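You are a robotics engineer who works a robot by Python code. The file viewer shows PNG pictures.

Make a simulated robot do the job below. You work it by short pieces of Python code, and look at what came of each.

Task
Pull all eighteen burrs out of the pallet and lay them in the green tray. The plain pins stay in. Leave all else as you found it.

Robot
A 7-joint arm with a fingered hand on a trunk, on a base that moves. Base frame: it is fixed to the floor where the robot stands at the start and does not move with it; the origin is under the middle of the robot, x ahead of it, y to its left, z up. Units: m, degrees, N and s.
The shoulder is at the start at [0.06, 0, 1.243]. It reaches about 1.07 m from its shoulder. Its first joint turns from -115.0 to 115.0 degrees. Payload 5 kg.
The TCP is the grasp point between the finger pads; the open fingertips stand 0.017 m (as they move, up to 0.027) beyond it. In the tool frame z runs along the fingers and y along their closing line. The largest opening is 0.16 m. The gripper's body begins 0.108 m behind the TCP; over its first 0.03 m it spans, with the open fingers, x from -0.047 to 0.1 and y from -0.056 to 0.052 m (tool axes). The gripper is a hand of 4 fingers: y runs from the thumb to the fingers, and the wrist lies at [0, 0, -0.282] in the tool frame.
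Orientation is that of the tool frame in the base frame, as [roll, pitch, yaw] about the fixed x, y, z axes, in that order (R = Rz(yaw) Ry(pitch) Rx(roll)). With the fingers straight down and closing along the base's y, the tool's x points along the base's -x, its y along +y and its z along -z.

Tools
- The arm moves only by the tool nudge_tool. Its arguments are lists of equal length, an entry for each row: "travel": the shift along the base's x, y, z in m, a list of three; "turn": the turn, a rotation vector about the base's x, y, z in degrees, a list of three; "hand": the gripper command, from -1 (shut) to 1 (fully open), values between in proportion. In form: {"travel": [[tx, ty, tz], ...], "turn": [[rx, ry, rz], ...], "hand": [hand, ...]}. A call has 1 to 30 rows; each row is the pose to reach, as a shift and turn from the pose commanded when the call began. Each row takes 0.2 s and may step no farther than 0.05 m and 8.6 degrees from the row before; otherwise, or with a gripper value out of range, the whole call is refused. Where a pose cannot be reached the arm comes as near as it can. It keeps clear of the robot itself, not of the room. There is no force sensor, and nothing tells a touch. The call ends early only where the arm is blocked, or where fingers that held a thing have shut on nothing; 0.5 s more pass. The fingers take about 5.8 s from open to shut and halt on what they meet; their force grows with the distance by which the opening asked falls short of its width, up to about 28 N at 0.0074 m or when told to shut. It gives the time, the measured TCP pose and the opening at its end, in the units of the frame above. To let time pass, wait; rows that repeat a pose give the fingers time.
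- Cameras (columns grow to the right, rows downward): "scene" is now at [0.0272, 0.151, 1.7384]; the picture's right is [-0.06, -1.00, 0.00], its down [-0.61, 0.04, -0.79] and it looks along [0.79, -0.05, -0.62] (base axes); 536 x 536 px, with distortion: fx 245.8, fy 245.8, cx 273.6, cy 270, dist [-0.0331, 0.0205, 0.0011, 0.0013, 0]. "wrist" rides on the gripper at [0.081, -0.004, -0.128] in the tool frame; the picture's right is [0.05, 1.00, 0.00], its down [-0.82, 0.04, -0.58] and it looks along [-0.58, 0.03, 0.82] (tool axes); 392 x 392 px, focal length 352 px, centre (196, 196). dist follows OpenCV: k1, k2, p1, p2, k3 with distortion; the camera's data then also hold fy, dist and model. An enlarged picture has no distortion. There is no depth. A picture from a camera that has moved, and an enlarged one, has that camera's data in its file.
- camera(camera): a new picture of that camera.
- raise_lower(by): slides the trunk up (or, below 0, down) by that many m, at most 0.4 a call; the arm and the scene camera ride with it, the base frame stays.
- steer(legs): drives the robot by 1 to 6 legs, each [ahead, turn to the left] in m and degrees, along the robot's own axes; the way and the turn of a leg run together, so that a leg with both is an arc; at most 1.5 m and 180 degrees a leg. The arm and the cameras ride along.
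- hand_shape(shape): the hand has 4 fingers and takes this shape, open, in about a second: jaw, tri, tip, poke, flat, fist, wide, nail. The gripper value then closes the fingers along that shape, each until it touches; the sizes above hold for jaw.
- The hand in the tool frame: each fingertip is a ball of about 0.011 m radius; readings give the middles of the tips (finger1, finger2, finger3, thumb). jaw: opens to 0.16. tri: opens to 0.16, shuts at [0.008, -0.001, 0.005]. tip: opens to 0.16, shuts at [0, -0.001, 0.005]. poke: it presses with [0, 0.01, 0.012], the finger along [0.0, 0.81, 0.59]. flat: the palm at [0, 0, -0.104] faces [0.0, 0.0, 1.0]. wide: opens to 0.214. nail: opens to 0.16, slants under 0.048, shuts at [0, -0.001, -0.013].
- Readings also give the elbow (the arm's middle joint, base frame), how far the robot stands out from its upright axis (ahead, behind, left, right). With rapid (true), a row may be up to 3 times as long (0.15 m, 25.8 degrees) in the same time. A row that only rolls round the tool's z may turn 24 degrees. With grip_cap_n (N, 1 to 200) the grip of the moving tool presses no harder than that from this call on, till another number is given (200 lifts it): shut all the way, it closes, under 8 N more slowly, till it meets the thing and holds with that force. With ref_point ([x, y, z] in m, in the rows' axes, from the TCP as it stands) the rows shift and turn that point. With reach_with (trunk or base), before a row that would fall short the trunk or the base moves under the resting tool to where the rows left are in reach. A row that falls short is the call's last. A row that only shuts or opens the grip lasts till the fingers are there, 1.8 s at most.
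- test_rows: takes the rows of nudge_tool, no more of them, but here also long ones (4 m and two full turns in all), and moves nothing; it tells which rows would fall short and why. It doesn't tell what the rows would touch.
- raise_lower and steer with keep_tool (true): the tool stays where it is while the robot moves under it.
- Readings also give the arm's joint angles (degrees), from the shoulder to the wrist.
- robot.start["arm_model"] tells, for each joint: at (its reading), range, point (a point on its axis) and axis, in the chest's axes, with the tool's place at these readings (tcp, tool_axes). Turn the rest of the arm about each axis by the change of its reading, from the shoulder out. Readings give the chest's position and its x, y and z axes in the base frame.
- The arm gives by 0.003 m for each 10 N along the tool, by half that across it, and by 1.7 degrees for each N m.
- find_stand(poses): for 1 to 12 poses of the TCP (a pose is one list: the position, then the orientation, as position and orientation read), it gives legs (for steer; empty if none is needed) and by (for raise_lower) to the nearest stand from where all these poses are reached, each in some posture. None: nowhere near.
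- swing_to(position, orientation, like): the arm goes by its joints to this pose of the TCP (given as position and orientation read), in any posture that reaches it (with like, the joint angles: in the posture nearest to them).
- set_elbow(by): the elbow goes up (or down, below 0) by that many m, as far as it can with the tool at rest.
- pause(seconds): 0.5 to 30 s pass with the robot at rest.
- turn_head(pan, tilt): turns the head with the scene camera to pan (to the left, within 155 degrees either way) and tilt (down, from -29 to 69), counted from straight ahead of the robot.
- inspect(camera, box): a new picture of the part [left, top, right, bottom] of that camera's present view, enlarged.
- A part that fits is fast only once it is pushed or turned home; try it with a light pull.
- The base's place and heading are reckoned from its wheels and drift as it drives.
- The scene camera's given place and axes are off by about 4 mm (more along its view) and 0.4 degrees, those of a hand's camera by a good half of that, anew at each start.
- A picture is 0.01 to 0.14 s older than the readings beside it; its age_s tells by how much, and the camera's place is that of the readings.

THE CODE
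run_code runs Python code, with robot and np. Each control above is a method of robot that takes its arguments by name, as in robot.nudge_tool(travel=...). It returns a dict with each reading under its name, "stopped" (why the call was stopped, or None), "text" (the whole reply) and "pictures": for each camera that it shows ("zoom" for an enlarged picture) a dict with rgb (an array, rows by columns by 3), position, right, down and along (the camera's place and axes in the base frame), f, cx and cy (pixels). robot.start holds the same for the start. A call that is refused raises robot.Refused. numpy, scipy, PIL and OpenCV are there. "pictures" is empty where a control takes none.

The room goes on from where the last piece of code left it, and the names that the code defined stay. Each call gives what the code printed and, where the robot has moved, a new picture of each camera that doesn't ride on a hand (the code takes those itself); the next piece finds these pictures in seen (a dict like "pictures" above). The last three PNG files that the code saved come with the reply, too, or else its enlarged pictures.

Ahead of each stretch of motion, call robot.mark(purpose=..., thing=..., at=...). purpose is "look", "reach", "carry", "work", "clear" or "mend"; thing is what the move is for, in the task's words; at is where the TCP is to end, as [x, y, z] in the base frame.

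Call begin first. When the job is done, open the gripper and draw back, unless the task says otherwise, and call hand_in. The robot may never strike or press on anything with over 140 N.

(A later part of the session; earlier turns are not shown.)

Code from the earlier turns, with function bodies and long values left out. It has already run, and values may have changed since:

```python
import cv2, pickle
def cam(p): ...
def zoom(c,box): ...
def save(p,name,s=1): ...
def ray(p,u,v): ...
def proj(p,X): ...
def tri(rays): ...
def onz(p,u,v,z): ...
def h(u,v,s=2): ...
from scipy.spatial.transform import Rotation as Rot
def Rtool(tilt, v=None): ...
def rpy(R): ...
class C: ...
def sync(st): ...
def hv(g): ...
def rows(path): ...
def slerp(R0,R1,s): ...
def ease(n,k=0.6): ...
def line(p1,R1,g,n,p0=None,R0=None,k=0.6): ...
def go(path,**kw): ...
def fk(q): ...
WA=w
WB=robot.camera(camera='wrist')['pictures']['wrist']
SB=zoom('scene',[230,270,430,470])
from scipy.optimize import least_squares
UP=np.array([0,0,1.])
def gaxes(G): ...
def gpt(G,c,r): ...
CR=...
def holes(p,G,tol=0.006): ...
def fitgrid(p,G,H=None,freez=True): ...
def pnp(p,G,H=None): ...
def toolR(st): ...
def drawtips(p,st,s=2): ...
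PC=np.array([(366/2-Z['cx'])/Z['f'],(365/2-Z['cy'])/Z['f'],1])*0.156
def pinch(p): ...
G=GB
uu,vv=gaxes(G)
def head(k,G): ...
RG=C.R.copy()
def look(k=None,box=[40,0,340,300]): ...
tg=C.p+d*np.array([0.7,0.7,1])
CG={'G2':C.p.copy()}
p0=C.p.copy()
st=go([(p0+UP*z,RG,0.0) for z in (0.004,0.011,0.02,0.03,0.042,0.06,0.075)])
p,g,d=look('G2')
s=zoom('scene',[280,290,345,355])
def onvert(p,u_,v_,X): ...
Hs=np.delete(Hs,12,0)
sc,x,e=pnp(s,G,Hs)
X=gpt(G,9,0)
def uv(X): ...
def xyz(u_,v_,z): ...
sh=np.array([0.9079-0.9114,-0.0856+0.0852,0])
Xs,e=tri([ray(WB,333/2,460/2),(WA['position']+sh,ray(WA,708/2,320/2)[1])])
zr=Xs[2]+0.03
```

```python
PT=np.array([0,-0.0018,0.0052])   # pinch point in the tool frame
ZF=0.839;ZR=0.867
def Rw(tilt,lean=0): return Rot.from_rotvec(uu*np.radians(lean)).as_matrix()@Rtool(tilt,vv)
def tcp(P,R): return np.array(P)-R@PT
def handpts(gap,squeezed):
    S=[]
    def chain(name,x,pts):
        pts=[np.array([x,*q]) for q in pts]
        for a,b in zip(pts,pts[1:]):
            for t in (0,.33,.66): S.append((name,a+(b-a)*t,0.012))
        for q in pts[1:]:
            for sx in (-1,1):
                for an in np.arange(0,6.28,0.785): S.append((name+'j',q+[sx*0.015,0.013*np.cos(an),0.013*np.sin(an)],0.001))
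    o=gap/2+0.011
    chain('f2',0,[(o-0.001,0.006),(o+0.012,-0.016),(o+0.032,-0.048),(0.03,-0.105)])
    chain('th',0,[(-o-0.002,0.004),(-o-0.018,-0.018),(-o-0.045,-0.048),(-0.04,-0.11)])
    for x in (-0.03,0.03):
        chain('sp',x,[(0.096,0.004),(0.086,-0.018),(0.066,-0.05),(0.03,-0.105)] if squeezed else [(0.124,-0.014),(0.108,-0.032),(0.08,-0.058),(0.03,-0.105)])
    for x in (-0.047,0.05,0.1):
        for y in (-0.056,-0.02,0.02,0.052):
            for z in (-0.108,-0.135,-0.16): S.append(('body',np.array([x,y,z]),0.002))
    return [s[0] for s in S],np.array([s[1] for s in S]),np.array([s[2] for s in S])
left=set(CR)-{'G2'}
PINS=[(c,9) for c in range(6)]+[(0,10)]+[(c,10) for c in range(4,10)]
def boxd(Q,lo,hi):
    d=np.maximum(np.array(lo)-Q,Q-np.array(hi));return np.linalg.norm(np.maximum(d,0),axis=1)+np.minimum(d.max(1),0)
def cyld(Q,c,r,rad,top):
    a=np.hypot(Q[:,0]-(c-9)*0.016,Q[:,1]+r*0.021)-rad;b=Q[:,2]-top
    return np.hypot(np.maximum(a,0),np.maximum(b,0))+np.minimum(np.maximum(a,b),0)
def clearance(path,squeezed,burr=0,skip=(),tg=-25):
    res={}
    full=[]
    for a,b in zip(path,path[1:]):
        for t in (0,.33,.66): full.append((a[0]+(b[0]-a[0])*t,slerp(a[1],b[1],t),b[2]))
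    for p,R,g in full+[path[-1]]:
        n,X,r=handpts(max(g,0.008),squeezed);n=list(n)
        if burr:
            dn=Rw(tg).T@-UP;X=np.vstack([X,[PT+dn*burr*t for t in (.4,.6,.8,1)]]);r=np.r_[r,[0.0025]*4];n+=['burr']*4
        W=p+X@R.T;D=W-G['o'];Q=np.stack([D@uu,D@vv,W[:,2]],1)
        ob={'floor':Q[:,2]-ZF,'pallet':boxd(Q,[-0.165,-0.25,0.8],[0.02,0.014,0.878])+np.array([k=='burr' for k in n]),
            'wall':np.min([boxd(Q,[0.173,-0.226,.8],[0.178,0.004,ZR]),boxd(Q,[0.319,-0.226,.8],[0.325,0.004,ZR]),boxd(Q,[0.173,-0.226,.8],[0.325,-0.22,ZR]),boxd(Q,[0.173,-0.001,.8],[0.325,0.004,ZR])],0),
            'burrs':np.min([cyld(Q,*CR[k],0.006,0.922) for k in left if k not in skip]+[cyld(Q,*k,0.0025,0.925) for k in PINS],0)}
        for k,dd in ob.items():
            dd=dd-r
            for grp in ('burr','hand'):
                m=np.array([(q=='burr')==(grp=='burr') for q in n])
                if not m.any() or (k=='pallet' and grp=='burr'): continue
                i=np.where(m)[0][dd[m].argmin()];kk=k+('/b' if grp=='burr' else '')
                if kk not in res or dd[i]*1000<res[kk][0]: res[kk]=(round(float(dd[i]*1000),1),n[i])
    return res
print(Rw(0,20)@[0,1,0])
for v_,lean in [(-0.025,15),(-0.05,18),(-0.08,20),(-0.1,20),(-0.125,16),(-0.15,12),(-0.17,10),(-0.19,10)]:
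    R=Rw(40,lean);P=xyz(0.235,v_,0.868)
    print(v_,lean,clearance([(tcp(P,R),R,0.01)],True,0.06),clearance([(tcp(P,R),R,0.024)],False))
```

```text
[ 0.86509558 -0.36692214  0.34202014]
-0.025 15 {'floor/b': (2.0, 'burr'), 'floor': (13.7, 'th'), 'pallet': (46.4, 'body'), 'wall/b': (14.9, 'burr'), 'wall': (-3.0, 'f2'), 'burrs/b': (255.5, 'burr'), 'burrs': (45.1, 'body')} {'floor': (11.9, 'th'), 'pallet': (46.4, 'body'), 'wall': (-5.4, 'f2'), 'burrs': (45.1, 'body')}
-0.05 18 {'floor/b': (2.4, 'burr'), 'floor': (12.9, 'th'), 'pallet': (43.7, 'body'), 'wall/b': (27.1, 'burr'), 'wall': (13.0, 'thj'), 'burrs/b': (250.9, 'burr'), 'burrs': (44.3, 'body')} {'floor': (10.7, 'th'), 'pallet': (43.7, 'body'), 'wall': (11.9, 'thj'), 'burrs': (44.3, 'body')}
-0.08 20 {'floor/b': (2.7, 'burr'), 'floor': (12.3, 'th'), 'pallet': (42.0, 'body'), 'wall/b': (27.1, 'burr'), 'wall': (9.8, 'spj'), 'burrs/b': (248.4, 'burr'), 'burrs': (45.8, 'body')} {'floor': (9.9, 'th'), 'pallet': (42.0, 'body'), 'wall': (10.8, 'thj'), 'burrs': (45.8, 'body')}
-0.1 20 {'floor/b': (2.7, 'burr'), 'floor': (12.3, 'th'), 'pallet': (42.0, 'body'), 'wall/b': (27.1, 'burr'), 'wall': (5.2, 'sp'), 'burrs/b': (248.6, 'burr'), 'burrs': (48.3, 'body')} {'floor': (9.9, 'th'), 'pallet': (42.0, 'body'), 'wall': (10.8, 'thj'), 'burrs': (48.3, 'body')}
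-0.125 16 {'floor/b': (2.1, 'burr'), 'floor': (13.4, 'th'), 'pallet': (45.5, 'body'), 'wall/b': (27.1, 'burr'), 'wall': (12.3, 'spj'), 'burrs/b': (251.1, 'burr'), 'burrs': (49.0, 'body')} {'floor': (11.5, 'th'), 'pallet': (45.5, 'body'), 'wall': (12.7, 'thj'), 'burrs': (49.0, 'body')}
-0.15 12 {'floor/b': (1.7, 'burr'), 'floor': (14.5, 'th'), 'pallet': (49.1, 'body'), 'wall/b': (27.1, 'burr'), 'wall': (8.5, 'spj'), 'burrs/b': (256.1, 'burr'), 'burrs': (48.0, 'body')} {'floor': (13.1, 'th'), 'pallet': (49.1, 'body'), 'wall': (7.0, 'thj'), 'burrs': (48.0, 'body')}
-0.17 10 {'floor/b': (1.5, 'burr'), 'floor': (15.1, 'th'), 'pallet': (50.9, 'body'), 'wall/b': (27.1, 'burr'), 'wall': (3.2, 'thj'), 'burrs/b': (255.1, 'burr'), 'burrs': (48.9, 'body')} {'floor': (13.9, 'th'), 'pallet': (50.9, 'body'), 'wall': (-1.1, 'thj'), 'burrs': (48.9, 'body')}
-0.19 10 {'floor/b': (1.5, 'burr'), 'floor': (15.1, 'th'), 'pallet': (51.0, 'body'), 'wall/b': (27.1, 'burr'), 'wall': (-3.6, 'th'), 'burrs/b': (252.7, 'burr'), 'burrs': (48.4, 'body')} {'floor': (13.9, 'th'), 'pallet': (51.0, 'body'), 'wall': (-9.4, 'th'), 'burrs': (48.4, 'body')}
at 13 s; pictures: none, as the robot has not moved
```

```python
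def bez(P,t): 
    P=[np.array(q) for q in P]
    while len(P)>1: P=[a+(b-a)*t for a,b in zip(P,P[1:])]
    return P[0]
def arc(Ps,R0,R1,g,n,k=0.6):
    out=[]
    for s_ in ease(n,k):
        R=slerp(R0,R1,s_);out.append((tcp(bez(Ps,s_),R),R,g))
    return out
def steps(path):
    a=[(C.p,C.R,0)]+path
    return max(np.linalg.norm(x[0]-y[0]) for x,y in zip(a,a[1:])).round(4),np.degrees(max(Rot.from_matrix(x[1]@y[1].T).magnitude() for x,y in zip(a,a[1:]))).round(1)
Pa=C.p+C.R@PT;Pb=xyz(0.243,-0.037,0.882);R1=Rw(40,20)
path=arc([Pa,Pa+uu*0.1,Pb+UP*0.08-uu*0.02,Pb],C.R,R1,0.0,12)
print(steps(path),clearance(path,True,0.058))
robot.mark(purpose='carry',thing='burr',at=[float(x) for x in path[-1][0]-UP*0.013])
st=go(path);print(st['text'])
p=robot.camera(camera='wrist')['pictures']['wrist'];save(p,'a.png',2.5)
s=zoom('scene',[320,330,410,420]);save(s,'b.png',2)
```

```text
(np.float64(0.032), np.float64(7.3)) {'floor/b': (17.5, 'burr'), 'floor': (26.7, 'th'), 'pallet': (57.6, 'body'), 'wall/b': (20.9, 'burr'), 'wall': (16.8, 'f2'), 'burrs/b': (41.8, 'burr'), 'burrs': (54.2, 'body')}
t: 16.1
position: [0.7827, -0.2906, 0.8861]
orientation: [154.3, 37.0, 50.9]
finger_gap: 0.0055
shape: tip
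fingertips: [[0.0304, 0.0953, 0.0052], [0.0003, 0.0093, 0.0048], [-0.03, 0.0942, 0.004], [-0.0001, -0.0141, 0.002]]
joint angles: [-34.6, 81.9, -61.4, 100.4, 33.7, 31.6, -6.0]
elbow: [0.59, 0.1922, 1.2779]
joints allow a turn about the tool's z of: [140.0, -240.0]
trunk travel left (down, up): [-0.853, 0.137]
robot x, y, heading: [0.1954, 0.0011, -0.1]
stands out: [0.701, 0.302, 0.345, 0.365]
chest position: [0.1929, 0.0014, 1.2435]
chest axes: [[1.0, 0.0016, -0.0002], [-0.0016, 1.0, -0.0005], [0.0002, 0.0005, 1.0]]
head pan, tilt: [-3.6, 38.0]
at 16 s; pictures: scene, a.png, b.png
```

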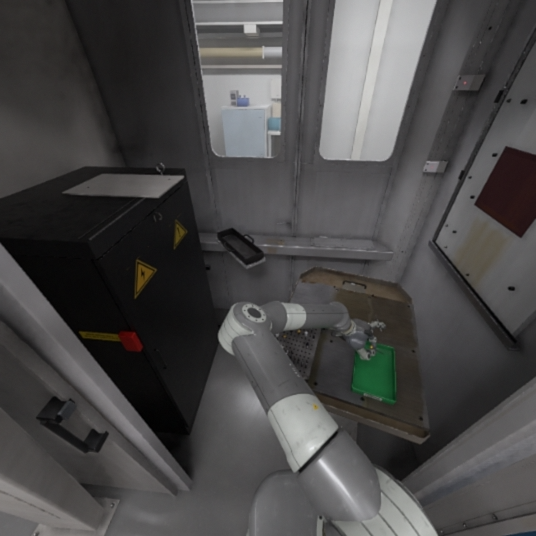

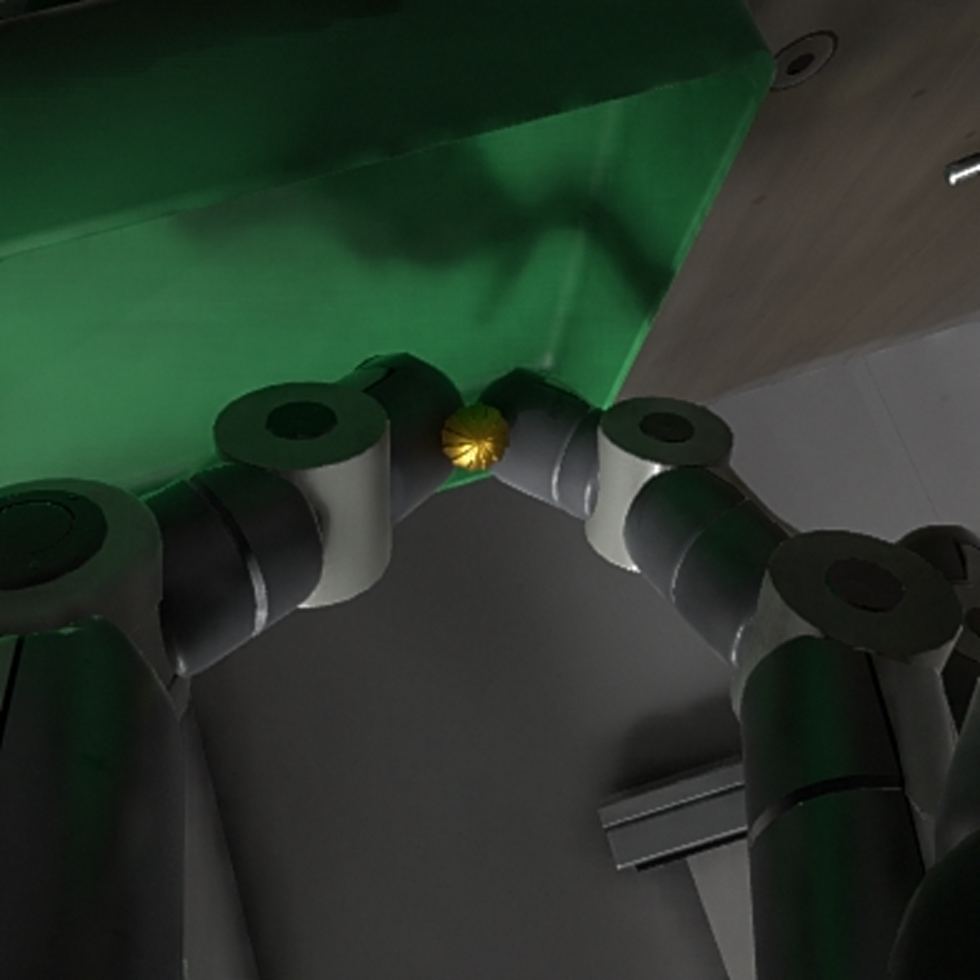

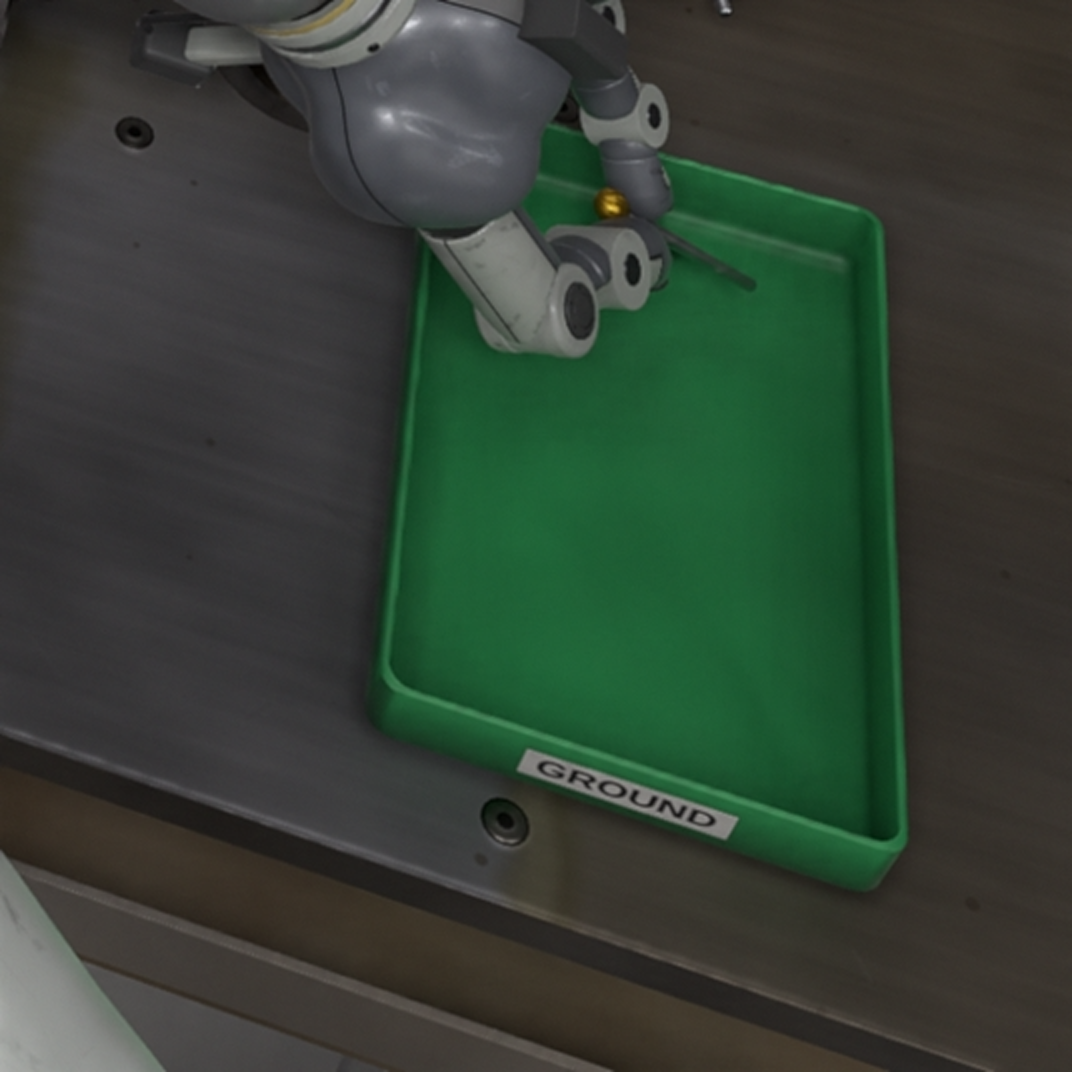

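```python
SCX=x.copy()
def cal(s):
    R=Rot.from_rotvec(SCX[3:]).as_matrix()@np.stack([s['right'],s['down'],s['along']],1)
    return dict(s,position=s['position']+SCX[:3],right=R[:,0],down=R[:,1],along=R[:,2])
sc=cal(s)
for n,a,b in [('screw',(800,62),(566,110)),('ball',(475,437),(612,204)),('probe end',(952,176),(726,11)),('floor corner',(548,362),(848,264))]:
    X,e=tri([ray(p,a[0]/2.5,a[1]/2.5),ray(sc,b[0]/2,b[1]/2)]);print(n,uv(X).round(4),np.round(e,4))
for a in [(0,258),(380,160),(700,76)]:
    o,dd=ray(p,a[0]/2.5,a[1]/2.5);t=(0.177-uv(o)[0])/(dd@uu);print(uv(o+t*dd).round(4))
for b in [(386,686),(903,848),(880,212),(420,235)]: print(uv(onz(sc,b[0]/2,b[1]/2,ZR)).round(4))
print(uv(pinch(p)).round(4),uv(p['position']).round(4))
TR0=s
```

```text
screw [0.2241 0.038  0.8376] [0.001 0.001]
ball [ 0.2323 -0.0378  0.8851] [0.0001 0.0001]
probe end [0.2789 0.1012 0.8421] [0.0002 0.0002]
floor corner [ 3.209e-01 -8.000e-04  8.427e-01] [0.0007 0.0007]
[ 0.177  -0.0852  0.869 ]
[ 0.177  -0.0446  0.8691]
[ 0.177  -0.0069  0.869 ]
[ 0.1779 -0.2248  0.867 ]
[ 0.325  -0.2226  0.867 ]
[0.3246 0.0048 0.867 ]
[ 0.1735 -0.0591  0.867 ]
[ 0.2415 -0.0358  0.8801] [ 0.0937 -0.0551  0.9278]
at 16 s; pictures: none, as the robot has not moved
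```

```python
ZF=0.8405;ZR=0.868
q=C.p-UP*0.013
go([(C.p-UP*0.009,C.R,0.0),(q,C.R,0.0)])
robot.mark(purpose='clear',thing='burr',at=[float(x) for x in q])
st=go([(q,C.R,0.024)]);print(st['text'])
p=robot.camera(camera='wrist')['pictures']['wrist'];save(p,'a.png',2)
s=zoom('scene',[320,330,410,420]);save(s,'b.png',2)
```

```text
t: 18.3
position: [0.7825, -0.291, 0.873]
orientation: [154.3, 36.9, 51.0]
finger_gap: 0.0229
shape: tip
fingertips: [[0.0298, 0.1188, -0.0098], [0.0001, 0.022, 0.0056], [-0.0297, 0.123, -0.0128], [-0.0003, -0.0236, 0.0042]]
joint angles: [-34.1, 83.1, -60.6, 99.6, 34.3, 30.9, -5.3]
elbow: [0.5903, 0.1894, 1.2684]
joints allow a turn about the tool's z of: [130.0, -240.0]
trunk travel left (down, up): [-0.853, 0.137]
robot x, y, heading: [0.1954, 0.0011, -0.1]
stands out: [0.724, 0.302, 0.345, 0.365]
chest position: [0.1928, 0.0009, 1.2435]
chest axes: [[1.0, 0.0017, -0.0001], [-0.0017, 1.0, -0.0001], [0.0001, 0.0001, 1.0]]
head pan, tilt: [-3.6, 38.0]
at 18 s; pictures: scene, a.png, b.png
```

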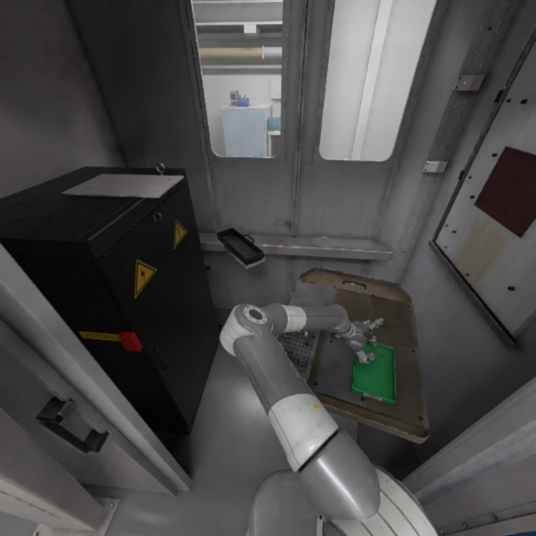

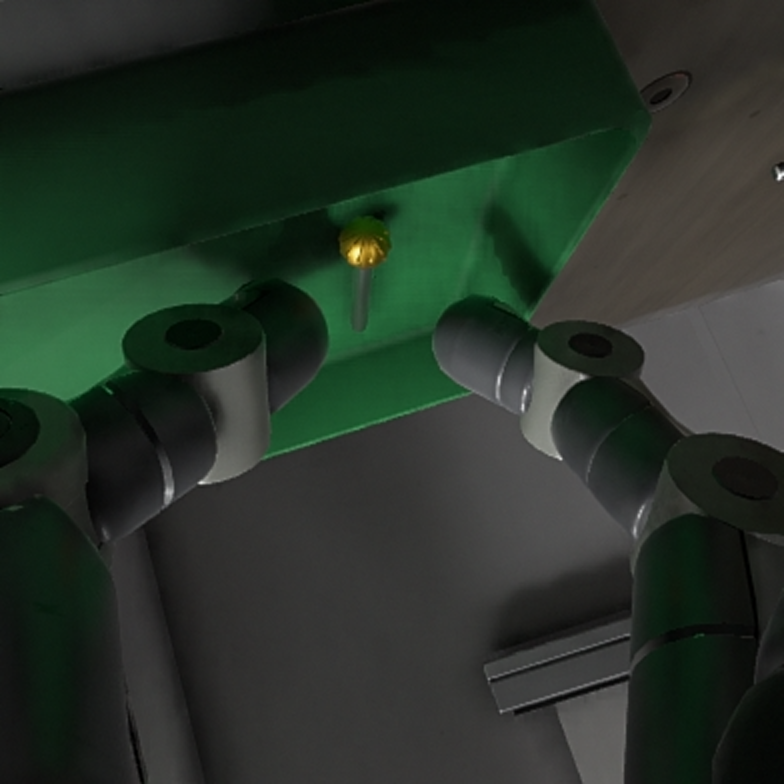

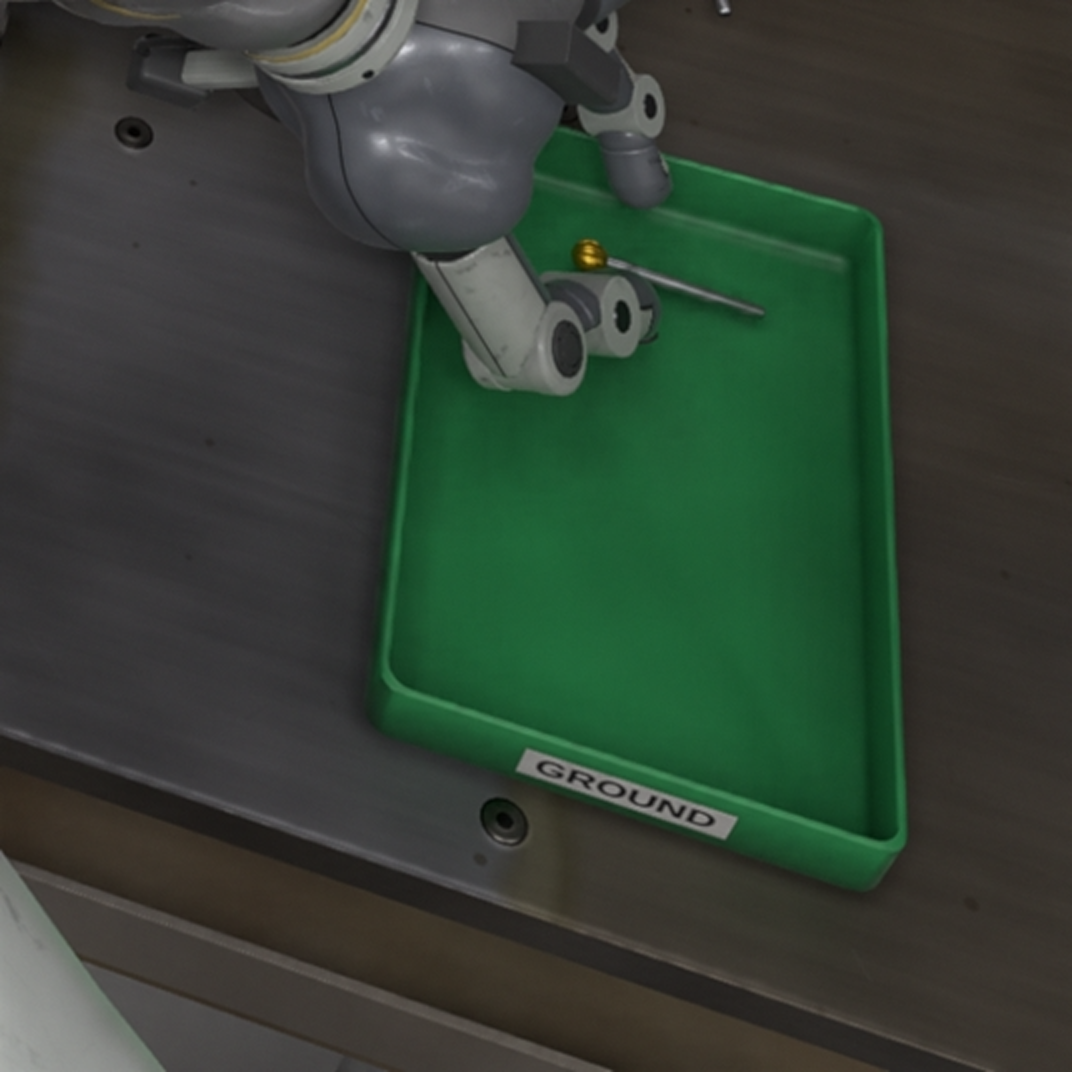

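```python
Rc=RG.T@np.stack([WB['right'],WB['down'],WB['along']],1);tc=PT-Rc@PC
TC=dict(position=tc,right=Rc[:,0],down=Rc[:,1],along=Rc[:,2],f=704,cx=392,cy=392);print(tc,Rc.round(3))
def onx(u_,v_,x_):
    o,d=ray(TC,u_,v_);return o+d*(x_-o[0])/d[0]
for n,a,b in [('thDIP',(258,345),(263,440)),('f2DIP',(541,345),(527,425))]:
    r_=least_squares(lambda q:np.r_[proj(TC,[q[0],q[1],q[2]])-a,proj(TC,[-q[0],q[1],q[2]])-b],[0.012,0,-0.02]);print(n,r_.x.round(4),r_.fun.round(1))
for w_ in (0.011,0.013):
    print(w_,'thDIP',onx(187,338,w_).round(4),onx(117,338,w_).round(4),onx(258,340,w_).round(4),'thPIP edge',onx(77,450,w_).round(4),'f2DIP',onx(596,350,w_).round(4),onx(541,345,w_).round(4),onx(651,355,w_).round(4),'f2PIP',onx(750,485,w_).round(4),onx(668,472,w_).round(4))
# scene view in tool frame
sc=cal(s);Rt=C.R;pt=np.array(st['position'])
ST=dict(sc,position=Rt.T@(sc['position']-pt),right=Rt.T@sc['right'],down=Rt.T@sc['down'],along=Rt.T@sc['along'])
for n,b in [('thDIP',(623,316)),('thPIP',(566,348)),('f2DIP',(651,107))]:
    o,dd=ray(ST,b[0]/2,b[1]/2);print(n,(o+dd*(-0.014-o[0])/dd[0]).round(4))
z=zoom('scene',[345,330,390,375]);save(z,'a.png',2)
z=zoom('wrist',[0,110,190,300]);save(cv2.convertScaleAbs(z['rgb'],alpha=2.0),'b.png',2)
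```

```text
[ 0.08069362 -0.00356299 -0.12881265] [[ 0.051 -0.815 -0.577]
 [ 0.999  0.041  0.031]
 [-0.002 -0.578  0.816]]
thDIP [ 0.0113 -0.0248 -0.0174] [-0.8  0.1  0.8 -0.1]
f2DIP [ 0.0099  0.0298 -0.0107] [ 1.1  0.2 -1.2 -0.2]
0.011 thDIP [ 0.011  -0.0381 -0.0155] [ 0.011  -0.0508 -0.0165] [ 0.011  -0.025  -0.0151] thPIP edge [ 0.011  -0.0466 -0.0484] f2DIP [ 0.011   0.0396 -0.0135] [ 0.011   0.0291 -0.0125] [ 0.011   0.0501 -0.0144] f2PIP [ 0.011   0.0541 -0.0506] [ 0.011   0.0423 -0.0484]
0.013 thDIP [ 0.013  -0.0371 -0.0187] [ 0.013  -0.0494 -0.0197] [ 0.013  -0.0244 -0.0184] thPIP edge [ 0.013  -0.0454 -0.0507] f2DIP [ 0.013   0.0384 -0.0168] [ 0.013   0.0282 -0.0158] [ 0.013   0.0485 -0.0177] f2PIP [ 0.013   0.0524 -0.0529] [ 0.013   0.041  -0.0507]
thDIP [-0.014  -0.0378 -0.0154]
thPIP [-0.014  -0.0605 -0.0468]
f2DIP [-0.014   0.0363 -0.0139]
at 18 s; pictures: a.png, b.png
```

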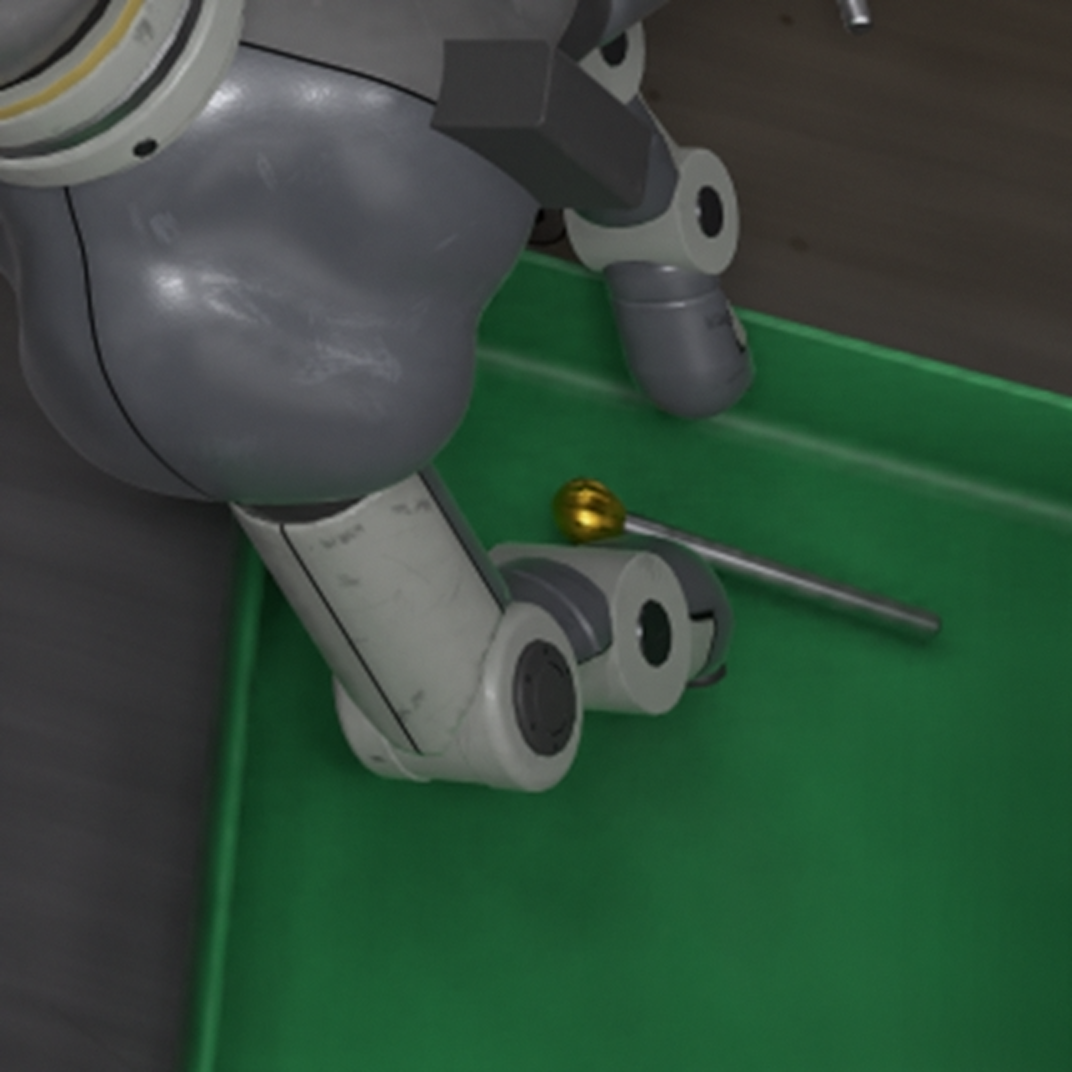

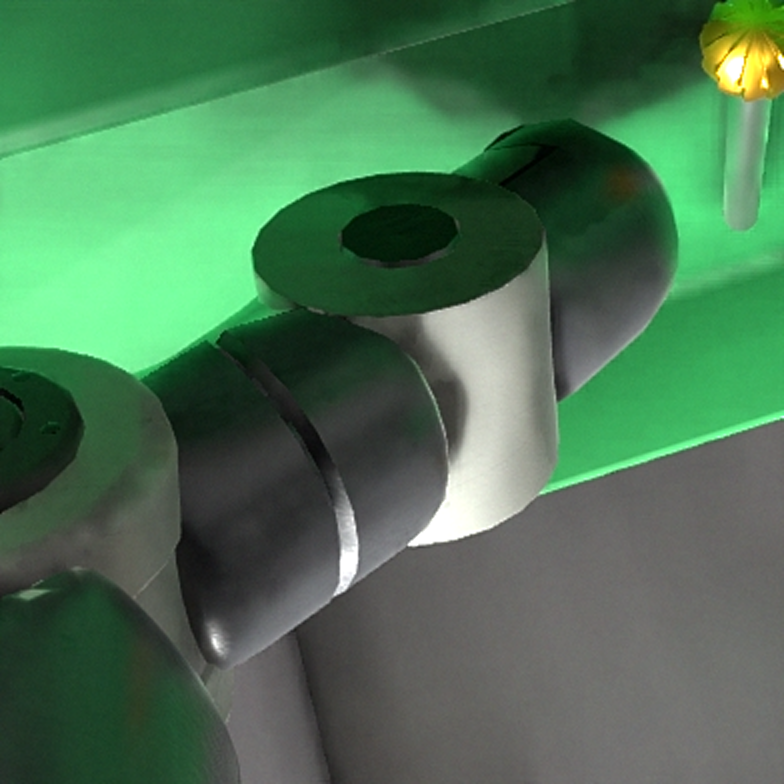

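```python
from functools import lru_cache
@lru_cache(None)
def handpts(gap,squeezed):
    S=[]
    def chain(name,x,pts,rj,wj,rl=0.0112):
        pts=[np.array([x,*q]) for q in pts]
        for a,b in zip(pts,pts[1:]):
            for t in (0,.2,.4,.6,.8): S.append((name,a+(b-a)*t,rl))
        for q in pts[1:]:
            for sx in (-1,-.5,0,.5,1):
                for an in np.arange(0,6.28,0.3927): S.append((name+'j',q+[sx*wj,rj*np.cos(an),rj*np.sin(an)],0.0003))
        sg=-1 if name=='th' else 1
        for sx in (-1,0,1): S.append((name+'n',pts[0]+[sx*0.007,sg*0.005,0.0105],0.001))
    o=gap/2-0.013
    chain('f2',0,[(0.023+o,0.006),(0.039+o,-0.015),(0.053+o,-0.052),(0.03,-0.105)],0.011,0.0118)
    chain('th',0,[(-0.0257-o,0.0035),(-0.0375-o,-0.0175),(-0.061-o,-0.048),(-0.04,-0.11)],0.0128,0.0128,0.012)
    for x in (-0.03,0.03):
        chain('sp',x,[(0.095,0.005),(0.085,-0.018),(0.064,-0.052),(0.03,-0.105)] if squeezed else [(0.124,-0.014),(0.108,-0.032),(0.08,-0.058),(0.03,-0.105)],0.011,0.0118)
    for x in (-0.047,0.05,0.1):
        for y in (-0.056,-0.02,0.02,0.052):
            for z in (-0.108,-0.135,-0.16): S.append(('body',np.array([x,y,z]),0.002))
    return [s[0] for s in S],np.array([s[1] for s in S]),np.array([s[2] for s in S])
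def burrd(Q,k):
    c,r=CR[k];rho=np.hypot(Q[:,0]-(c-9)*0.016,Q[:,1]+r*0.021);z=Q[:,2]-0.878
    if k[0]=='W': return cyld(Q,c,r,0.006,0.878+0.043)
    if k[0]=='G': return np.minimum(np.hypot(rho,z-0.0366)-0.0057,cyld(Q,c,r,0.0025,0.878+0.036))
    return np.min([cyld(Q,c,r,0.006-0.0048*t,0.878+0.0224+0.0213*t) for t in np.linspace(0,1,8)],0)
def boxd(Q,lo,hi):
    d=np.maximum(np.array(lo)-Q,Q-np.array(hi));return np.linalg.norm(np.maximum(d,0),axis=1)+np.minimum(d.max(1),0)
def clearance(path,squeezed,burr=0,skip=(),Rg=None):
    res={};full=[]
    for a,b in zip(path,path[1:]):
        for t in (0,.33,.66): full.append((a[0]+(b[0]-a[0])*t,slerp(a[1],b[1],t),b[2]))
    for p,R,g in full+[path[-1]]:
        n,X,r=handpts(max(g,0.008),squeezed);n=list(n);nb=len(n)
        if burr:
            dn=Rg.T@-UP;X=np.vstack([X,[PT+dn*burr*t for t in (.4,.55,.7,.85,1)]]);r=np.r_[r,[0.0025]*5];n+=['burr']*5
        W=p+X@R.T;D=W-G['o'];Q=np.stack([D@uu,D@vv,W[:,2]],1)
        ob={'floor':Q[:,2]-ZF,'pallet':boxd(Q,[-0.165,-0.25,0.8],[0.02,0.015,0.878]),
            'wall':np.min([boxd(Q,[0.173,-0.226,.8],[0.178,0.005,ZR]),boxd(Q,[0.321,-0.226,.8],[0.326,0.005,ZR]),boxd(Q,[0.173,-0.226,.8],[0.326,-0.222,ZR]),boxd(Q,[0.173,0.0,.8],[0.326,0.005,ZR])],0),
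            'burrs':np.min([burrd(Q,k) for k in left if k not in skip]+[cyld(Q,*k,0.0025,0.925) for k in PINS],0)}
        for k,dd in ob.items():
            dd=dd-r
            for kk,sl in ((k,slice(0,nb)),(k+'/b',slice(nb,None))):
                if len(dd[sl])==0 or kk=='pallet/b': continue
                i=dd[sl].argmin()+sl.start
                if kk not in res or dd[i]*1000<res[kk][0]: res[kk]=(round(float(dd[i]*1000),1),n[i])
    return res
ORDER=['K5','W4','K6','K2','W5','G3','K1','G5','W3','G1','K4','W2','G6','W1','G4','K3','W6']
for tilt,lean in [(-25,5),(-32,6),(-35,8)]:
    print('tilt',tilt,lean)
    left=set(ORDER)
    for k in ORDER:
        left.discard(k)
        if k[0]!='K' and k not in('W4','G3','G5','W3','G6'): continue
        for hz in ([0.018,0.024,0.028] if k[0]=='K' else [0.035]):
            R=Rw(tilt,lean);P=gpt(G,*CR[k])+UP*hz
            a=clearance([(tcp(P,R),R,0.022)],False);b=clearance([(tcp(P,R),R,0.008)],True)
            print('  ',k,hz,'open',a['burrs'],a['pallet'],'shut',b['burrs'],b['pallet'])
left=set(ORDER)
```

```text
tilt -25 5
   K5 0.018 open (3.3, 'f2j') (3.8, 'thn') shut (-1.5, 'sp') (4.4, 'thn')
   K5 0.024 open (3.3, 'f2j') (9.8, 'thn') shut (0.0, 'sp') (10.1, 'sp')
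   K5 0.028 open (4.2, 'f2j') (13.8, 'thn') shut (1.2, 'sp') (13.9, 'sp')
   W4 0.035 open (4.7, 'thj') (20.8, 'thn') shut (7.9, 'thj') (21.4, 'thn')
   K6 0.018 open (2.7, 'spn') (3.8, 'thn') shut (-4.3, 'sp') (1.0, 'spn')
   K6 0.024 open (3.3, 'f2j') (9.8, 'thn') shut (-1.8, 'sp') (7.0, 'spn')
   K6 0.028 open (4.2, 'f2j') (13.8, 'thn') shut (0.8, 'sp') (11.0, 'spn')
   K2 0.018 open (5.4, 'thj') (3.8, 'thn') shut (5.9, 'thj') (4.4, 'thn')
   K2 0.024 open (3.3, 'thj') (9.8, 'thn') shut (5.4, 'thj') (10.4, 'thn')
   K2 0.028 open (3.8, 'thj') (13.8, 'thn') shut (6.8, 'thj') (14.4, 'thn')
   G3 0.035 open (7.7, 'th') (20.8, 'thn') shut (10.8, 'thj') (21.4, 'thn')
   K1 0.018 open (3.0, 'thj') (3.8, 'thn') shut (5.0, 'thj') (4.4, 'thn')
   K1 0.024 open (3.0, 'thj') (9.8, 'thn') shut (5.0, 'thj') (10.4, 'thn')
   K1 0.028 open (3.0, 'thj') (13.8, 'thn') shut (5.0, 'thj') (14.4, 'thn')
   G5 0.035 open (6.3, 'f2') (20.8, 'thn') shut (6.3, 'sp') (18.5, 'spn')
   W3 0.035 open (7.3, 'f2') (20.8, 'thn') shut (11.4, 'thj') (21.4, 'thn')
   K4 0.018 open (3.3, 'f2j') (3.8, 'thn') shut (-5.9, 'sp') (2.8, 'sp')
   K4 0.024 open (3.3, 'f2j') (9.8, 'thn') shut (-4.5, 'sp') (8.2, 'spn')
   K4 0.028 open (3.8, 'thj') (13.8, 'thn') shut (-2.3, 'sp') (11.8, 'spn')
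   G6 0.035 open (7.3, 'f2') (20.8, 'thn') shut (5.6, 'sp') (18.0, 'spn')
   K3 0.018 open (17.1, 'thj') (3.8, 'thn') shut (21.8, 'thj') (4.4, 'thn')
   K3 0.024 open (21.9, 'thj') (9.8, 'thn') shut (26.0, 'thj') (10.4, 'thn')
   K3 0.028 open (24.1, 'th') (13.8, 'thn') shut (29.0, 'thj') (14.4, 'thn')
tilt -32 6
   K5 0.018 open (5.0, 'f2j') (3.1, 'thn') shut (-0.0, 'sp') (2.5, 'sp')
   K5 0.024 open (5.0, 'f2j') (9.1, 'thn') shut (1.8, 'sp') (8.1, 'sp')
   K5 0.028 open (6.3, 'f2j') (13.1, 'thn') shut (4.2, 'sp') (12.0, 'sp')
   W4 0.035 open (6.1, 'thj') (20.1, 'thn') shut (9.0, 'thj') (20.8, 'thn')
   K6 0.018 open (5.0, 'f2j') (3.1, 'thn') shut (-2.3, 'sp') (-0.5, 'spn')
   K6 0.024 open (5.0, 'f2j') (9.1, 'thn') shut (1.5, 'sp') (5.5, 'spn')
   K6 0.028 open (6.3, 'f2j') (13.1, 'thn') shut (4.6, 'sp') (9.5, 'spn')
   K2 0.018 open (7.0, 'thj') (3.1, 'thn') shut (7.8, 'thj') (3.8, 'thn')
   K2 0.024 open (5.1, 'thj') (9.1, 'thn') shut (7.3, 'thj') (9.8, 'thn')
   K2 0.028 open (5.6, 'thj') (13.1, 'thn') shut (8.4, 'thj') (13.8, 'thn')
   G3 0.035 open (8.1, 'th') (20.1, 'thn') shut (11.9, 'thj') (20.8, 'thn')
   K1 0.018 open (4.8, 'thj') (3.1, 'thn') shut (6.9, 'thj') (3.8, 'thn')
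   K1 0.024 open (4.8, 'thj') (9.1, 'thn') shut (6.9, 'thj') (9.8, 'thn')
   K1 0.028 open (4.8, 'thj') (13.1, 'thn') shut (6.9, 'thj') (13.8, 'thn')
   G5 0.035 open (7.0, 'f2') (20.1, 'thn') shut (10.6, 'sp') (17.2, 'spn')
   W3 0.035 open (7.7, 'f2') (20.1, 'thn') shut (12.7, 'f2') (20.8, 'thn')
   K4 0.018 open (5.0, 'f2j') (3.1, 'thn') shut (-4.6, 'sp') (1.3, 'sp')
   K4 0.024 open (5.0, 'f2j') (9.1, 'thn') shut (-1.6, 'sp') (7.3, 'sp')
   K4 0.028 open (5.6, 'thj') (13.1, 'thn') shut (1.7, 'sp') (10.7, 'spn')
   G6 0.035 open (7.6, 'th') (20.1, 'thn') shut (9.6, 'sp') (16.5, 'spn')
   K3 0.018 open (17.0, 'thj') (3.1, 'thn') shut (21.8, 'thj') (3.8, 'thn')
   K3 0.024 open (21.6, 'thj') (9.1, 'thn') shut (25.7, 'thj') (9.8, 'thn')
   K3 0.028 open (24.4, 'th') (13.1, 'thn') shut (28.7, 'thj') (13.8, 'thn')
tilt -35 8
   K5 0.018 open (5.9, 'f2j') (2.1, 'thn') shut (0.8, 'sp') (3.1, 'thn')
   K5 0.024 open (6.1, 'f2j') (8.1, 'thn') shut (4.3, 'sp') (9.1, 'thn')
   K5 0.028 open (7.3, 'f2n') (12.1, 'thn') shut (7.3, 'sp') (13.1, 'thn')
   W4 0.035 open (6.2, 'thj') (19.1, 'thn') shut (8.9, 'thj') (20.1, 'thn')
   K6 0.018 open (5.9, 'f2j') (2.1, 'thn') shut (0.2, 'sp') (1.8, 'spn')
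   K6 0.024 open (6.1, 'f2j') (8.1, 'thn') shut (4.8, 'sp') (7.8, 'spn')
   K6 0.028 open (7.3, 'f2n') (12.1, 'thn') shut (8.3, 'sp') (11.8, 'spn')
   K2 0.018 open (8.2, 'thj') (2.1, 'thn') shut (8.9, 'thj') (3.1, 'thn')
   K2 0.024 open (6.0, 'thj') (8.1, 'thn') shut (8.0, 'thj') (9.1, 'thn')
   K2 0.028 open (6.0, 'thj') (12.1, 'thn') shut (8.7, 'thj') (13.1, 'thn')
   G3 0.035 open (8.3, 'th') (19.1, 'thn') shut (11.6, 'thj') (20.1, 'thn')
   K1 0.018 open (5.5, 'thj') (2.1, 'thn') shut (7.6, 'thj') (3.1, 'thn')
   K1 0.024 open (5.5, 'thj') (8.1, 'thn') shut (7.6, 'thj') (9.1, 'thn')
   K1 0.028 open (5.5, 'thj') (12.1, 'thn') shut (7.6, 'thj') (13.1, 'thn')
   G5 0.035 open (7.3, 'f2n') (19.1, 'thn') shut (12.0, 'f2') (19.7, 'spn')
   W3 0.035 open (7.8, 'f2n') (19.1, 'thn') shut (13.0, 'f2') (20.1, 'thn')
   K4 0.018 open (5.9, 'f2j') (2.1, 'thn') shut (-2.9, 'sp') (3.1, 'thn')
   K4 0.024 open (6.0, 'thj') (8.1, 'thn') shut (2.0, 'sp') (9.1, 'thn')
   K4 0.028 open (6.0, 'thj') (12.1, 'thn') shut (5.6, 'sp') (13.1, 'spn')
   G6 0.035 open (5.3, 'thj') (19.1, 'thn') shut (6.9, 'thj') (18.8, 'spn')
   K3 0.018 open (15.7, 'thj') (2.1, 'thn') shut (20.5, 'thj') (3.1, 'thn')
   K3 0.024 open (19.6, 'thj') (8.1, 'thn') shut (23.9, 'thj') (9.1, 'thn')
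   K3 0.028 open (22.8, 'thj') (12.1, 'thn') shut (26.7, 'thj') (13.1, 'thn')
at 18 s; pictures: none, as the robot has not moved
```

```python
print(CG['G2']+RG@PT-(gpt(G,9,0)+UP*0.0345-0.0002*uu-0.0008*vv))
HZ={'G':0.0362,'W':0.035,'K':0.027}
GAP=0.022
def Rgrasp(k): return Rw(-35,8 if k in('K5','K6','K4') else 4)
def reachpath(k,above=0.0,off=np.zeros(3)):
    Pa=C.p+C.R@PT;R1=Rgrasp(k);Pg=head(k,G)+off;Pb=Pg.copy();Pb[2]=0.878+0.062
    n=int(np.clip(np.ceil(Rot.from_matrix(R1@C.R.T).magnitude()*57.3/6.4),11,16))
    path=arc([Pa,Pa+UP*0.10-uu*0.005,Pb+UP*0.055+uu*0.03,Pb],C.R,R1,GAP,n,k=0.55)
    if not above:
        dz=Pb[2]-Pg[2]
        path+=[(tcp(Pg+UP*dz*t,R1),R1,GAP) for t in (0.55,0.2,0)]
    return path
k='K5';path=reachpath(k,above=1)
print(steps(path),clearance(path,False))
robot.mark(purpose='reach',thing='burr',at=[float(x) for x in tcp(head(k,G),Rgrasp(k))])
st=go(path);print(st['text'])
p,g,d=look(k);save(drawtips(p,st),'a.png')
print('expected dz',HZ['K']-0.062)
s=zoom('scene',[270,305,340,375]);save(s,'b.png',2)
```

```text
[-1.46495067e-05 -1.06115135e-03  1.49692050e-03]
(np.float64(0.0364), np.float64(8.0)) {'floor': (21.9, 'thn'), 'pallet': (46.1, 'thn'), 'wall': (12.5, 'f2n'), 'burrs': (14.6, 'th')}
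t: 21.2
position: [0.8299, -0.056, 0.9461]
orientation: [170.2, -34.5, 72.5]
finger_gap: 0.0218
shape: tip
fingertips: [[0.0304, 0.1161, -0.0074], [-0.0004, 0.0208, 0.0057], [-0.0298, 0.1217, -0.0123], [0.0004, -0.0225, 0.004]]
joint angles: [12.1, 44.0, -11.9, 107.5, 57.2, 53.3, -73.3]
elbow: [0.5453, -0.0708, 1.4988]
joints allow a turn about the tool's z of: [260.0, -190.0]
trunk travel left (down, up): [-0.853, 0.137]
robot x, y, heading: [0.1954, 0.0011, -0.1]
stands out: [0.763, 0.302, 0.345, 0.345]
chest position: [0.1924, 0.0011, 1.243]
chest axes: [[1.0, 0.0017, 0.0003], [-0.0017, 1.0, -0.0003], [-0.0003, 0.0003, 1.0]]
head pan, tilt: [-3.6, 38.0]
grid [ 0.9084 -0.0842  0.8787] -22.86 35 0.24 d(u,v,z) mm [ -0.    0.6 -35.8]
expected dz -0.035
at 21 s; pictures: scene, a.png, b.png
```

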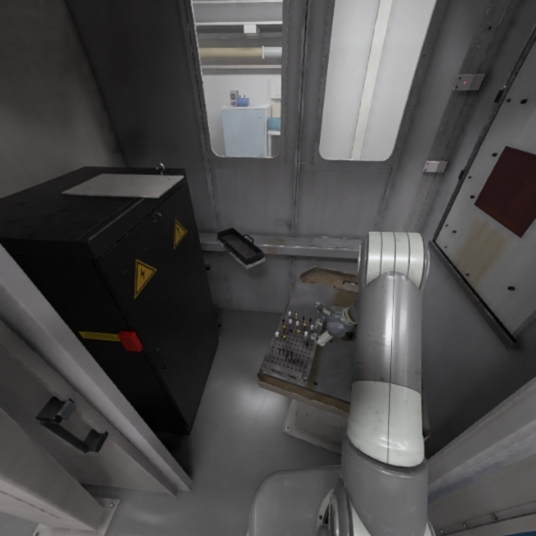

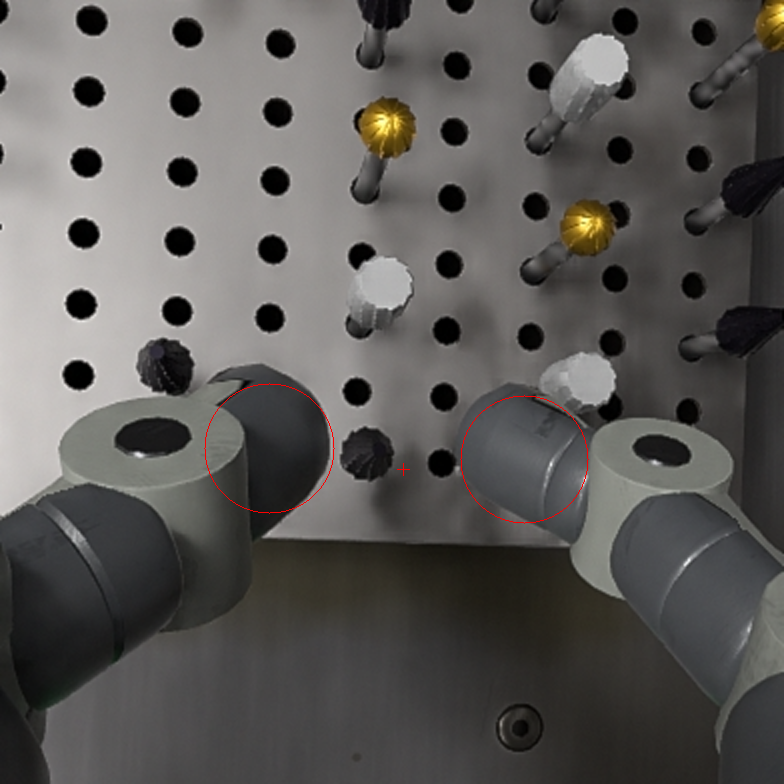

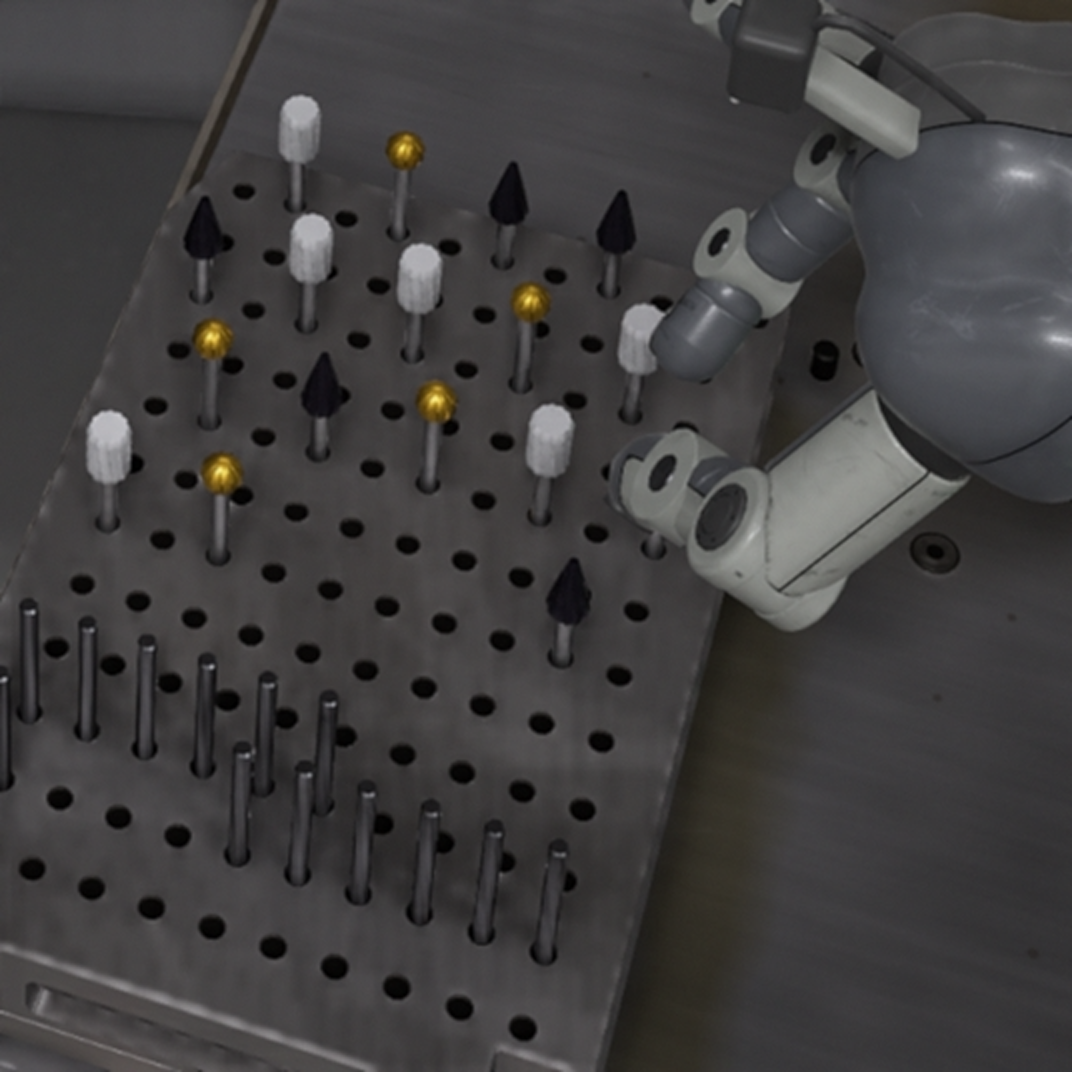

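```python
q=C.p+d
st=go([(C.p+d*t,C.R,GAP) for t in (0.4,0.8,1)]+[(q,C.R,0.0)],grip_cap_n=10);print(st['finger_gap'],st['fingertips'],st['t'])
p,g,d=look(k);save(drawtips(p,st),'a.png')
s=zoom('scene',[290,315,340,365]);save(s,'b.png',2)
```

```text
0.0082 [[0.0298, 0.109, -0.0015], [-0.0002, 0.0129, 0.006], [-0.0314, 0.1121, -0.0053], [0.0, -0.017, 0.0044]] 23.7
grid [ 0.9086 -0.0845  0.878 ] -23.08 24 0.32 d(u,v,z) mm [-0.1  0.1  1.7]
at 24 s; pictures: scene, a.png, b.png
```

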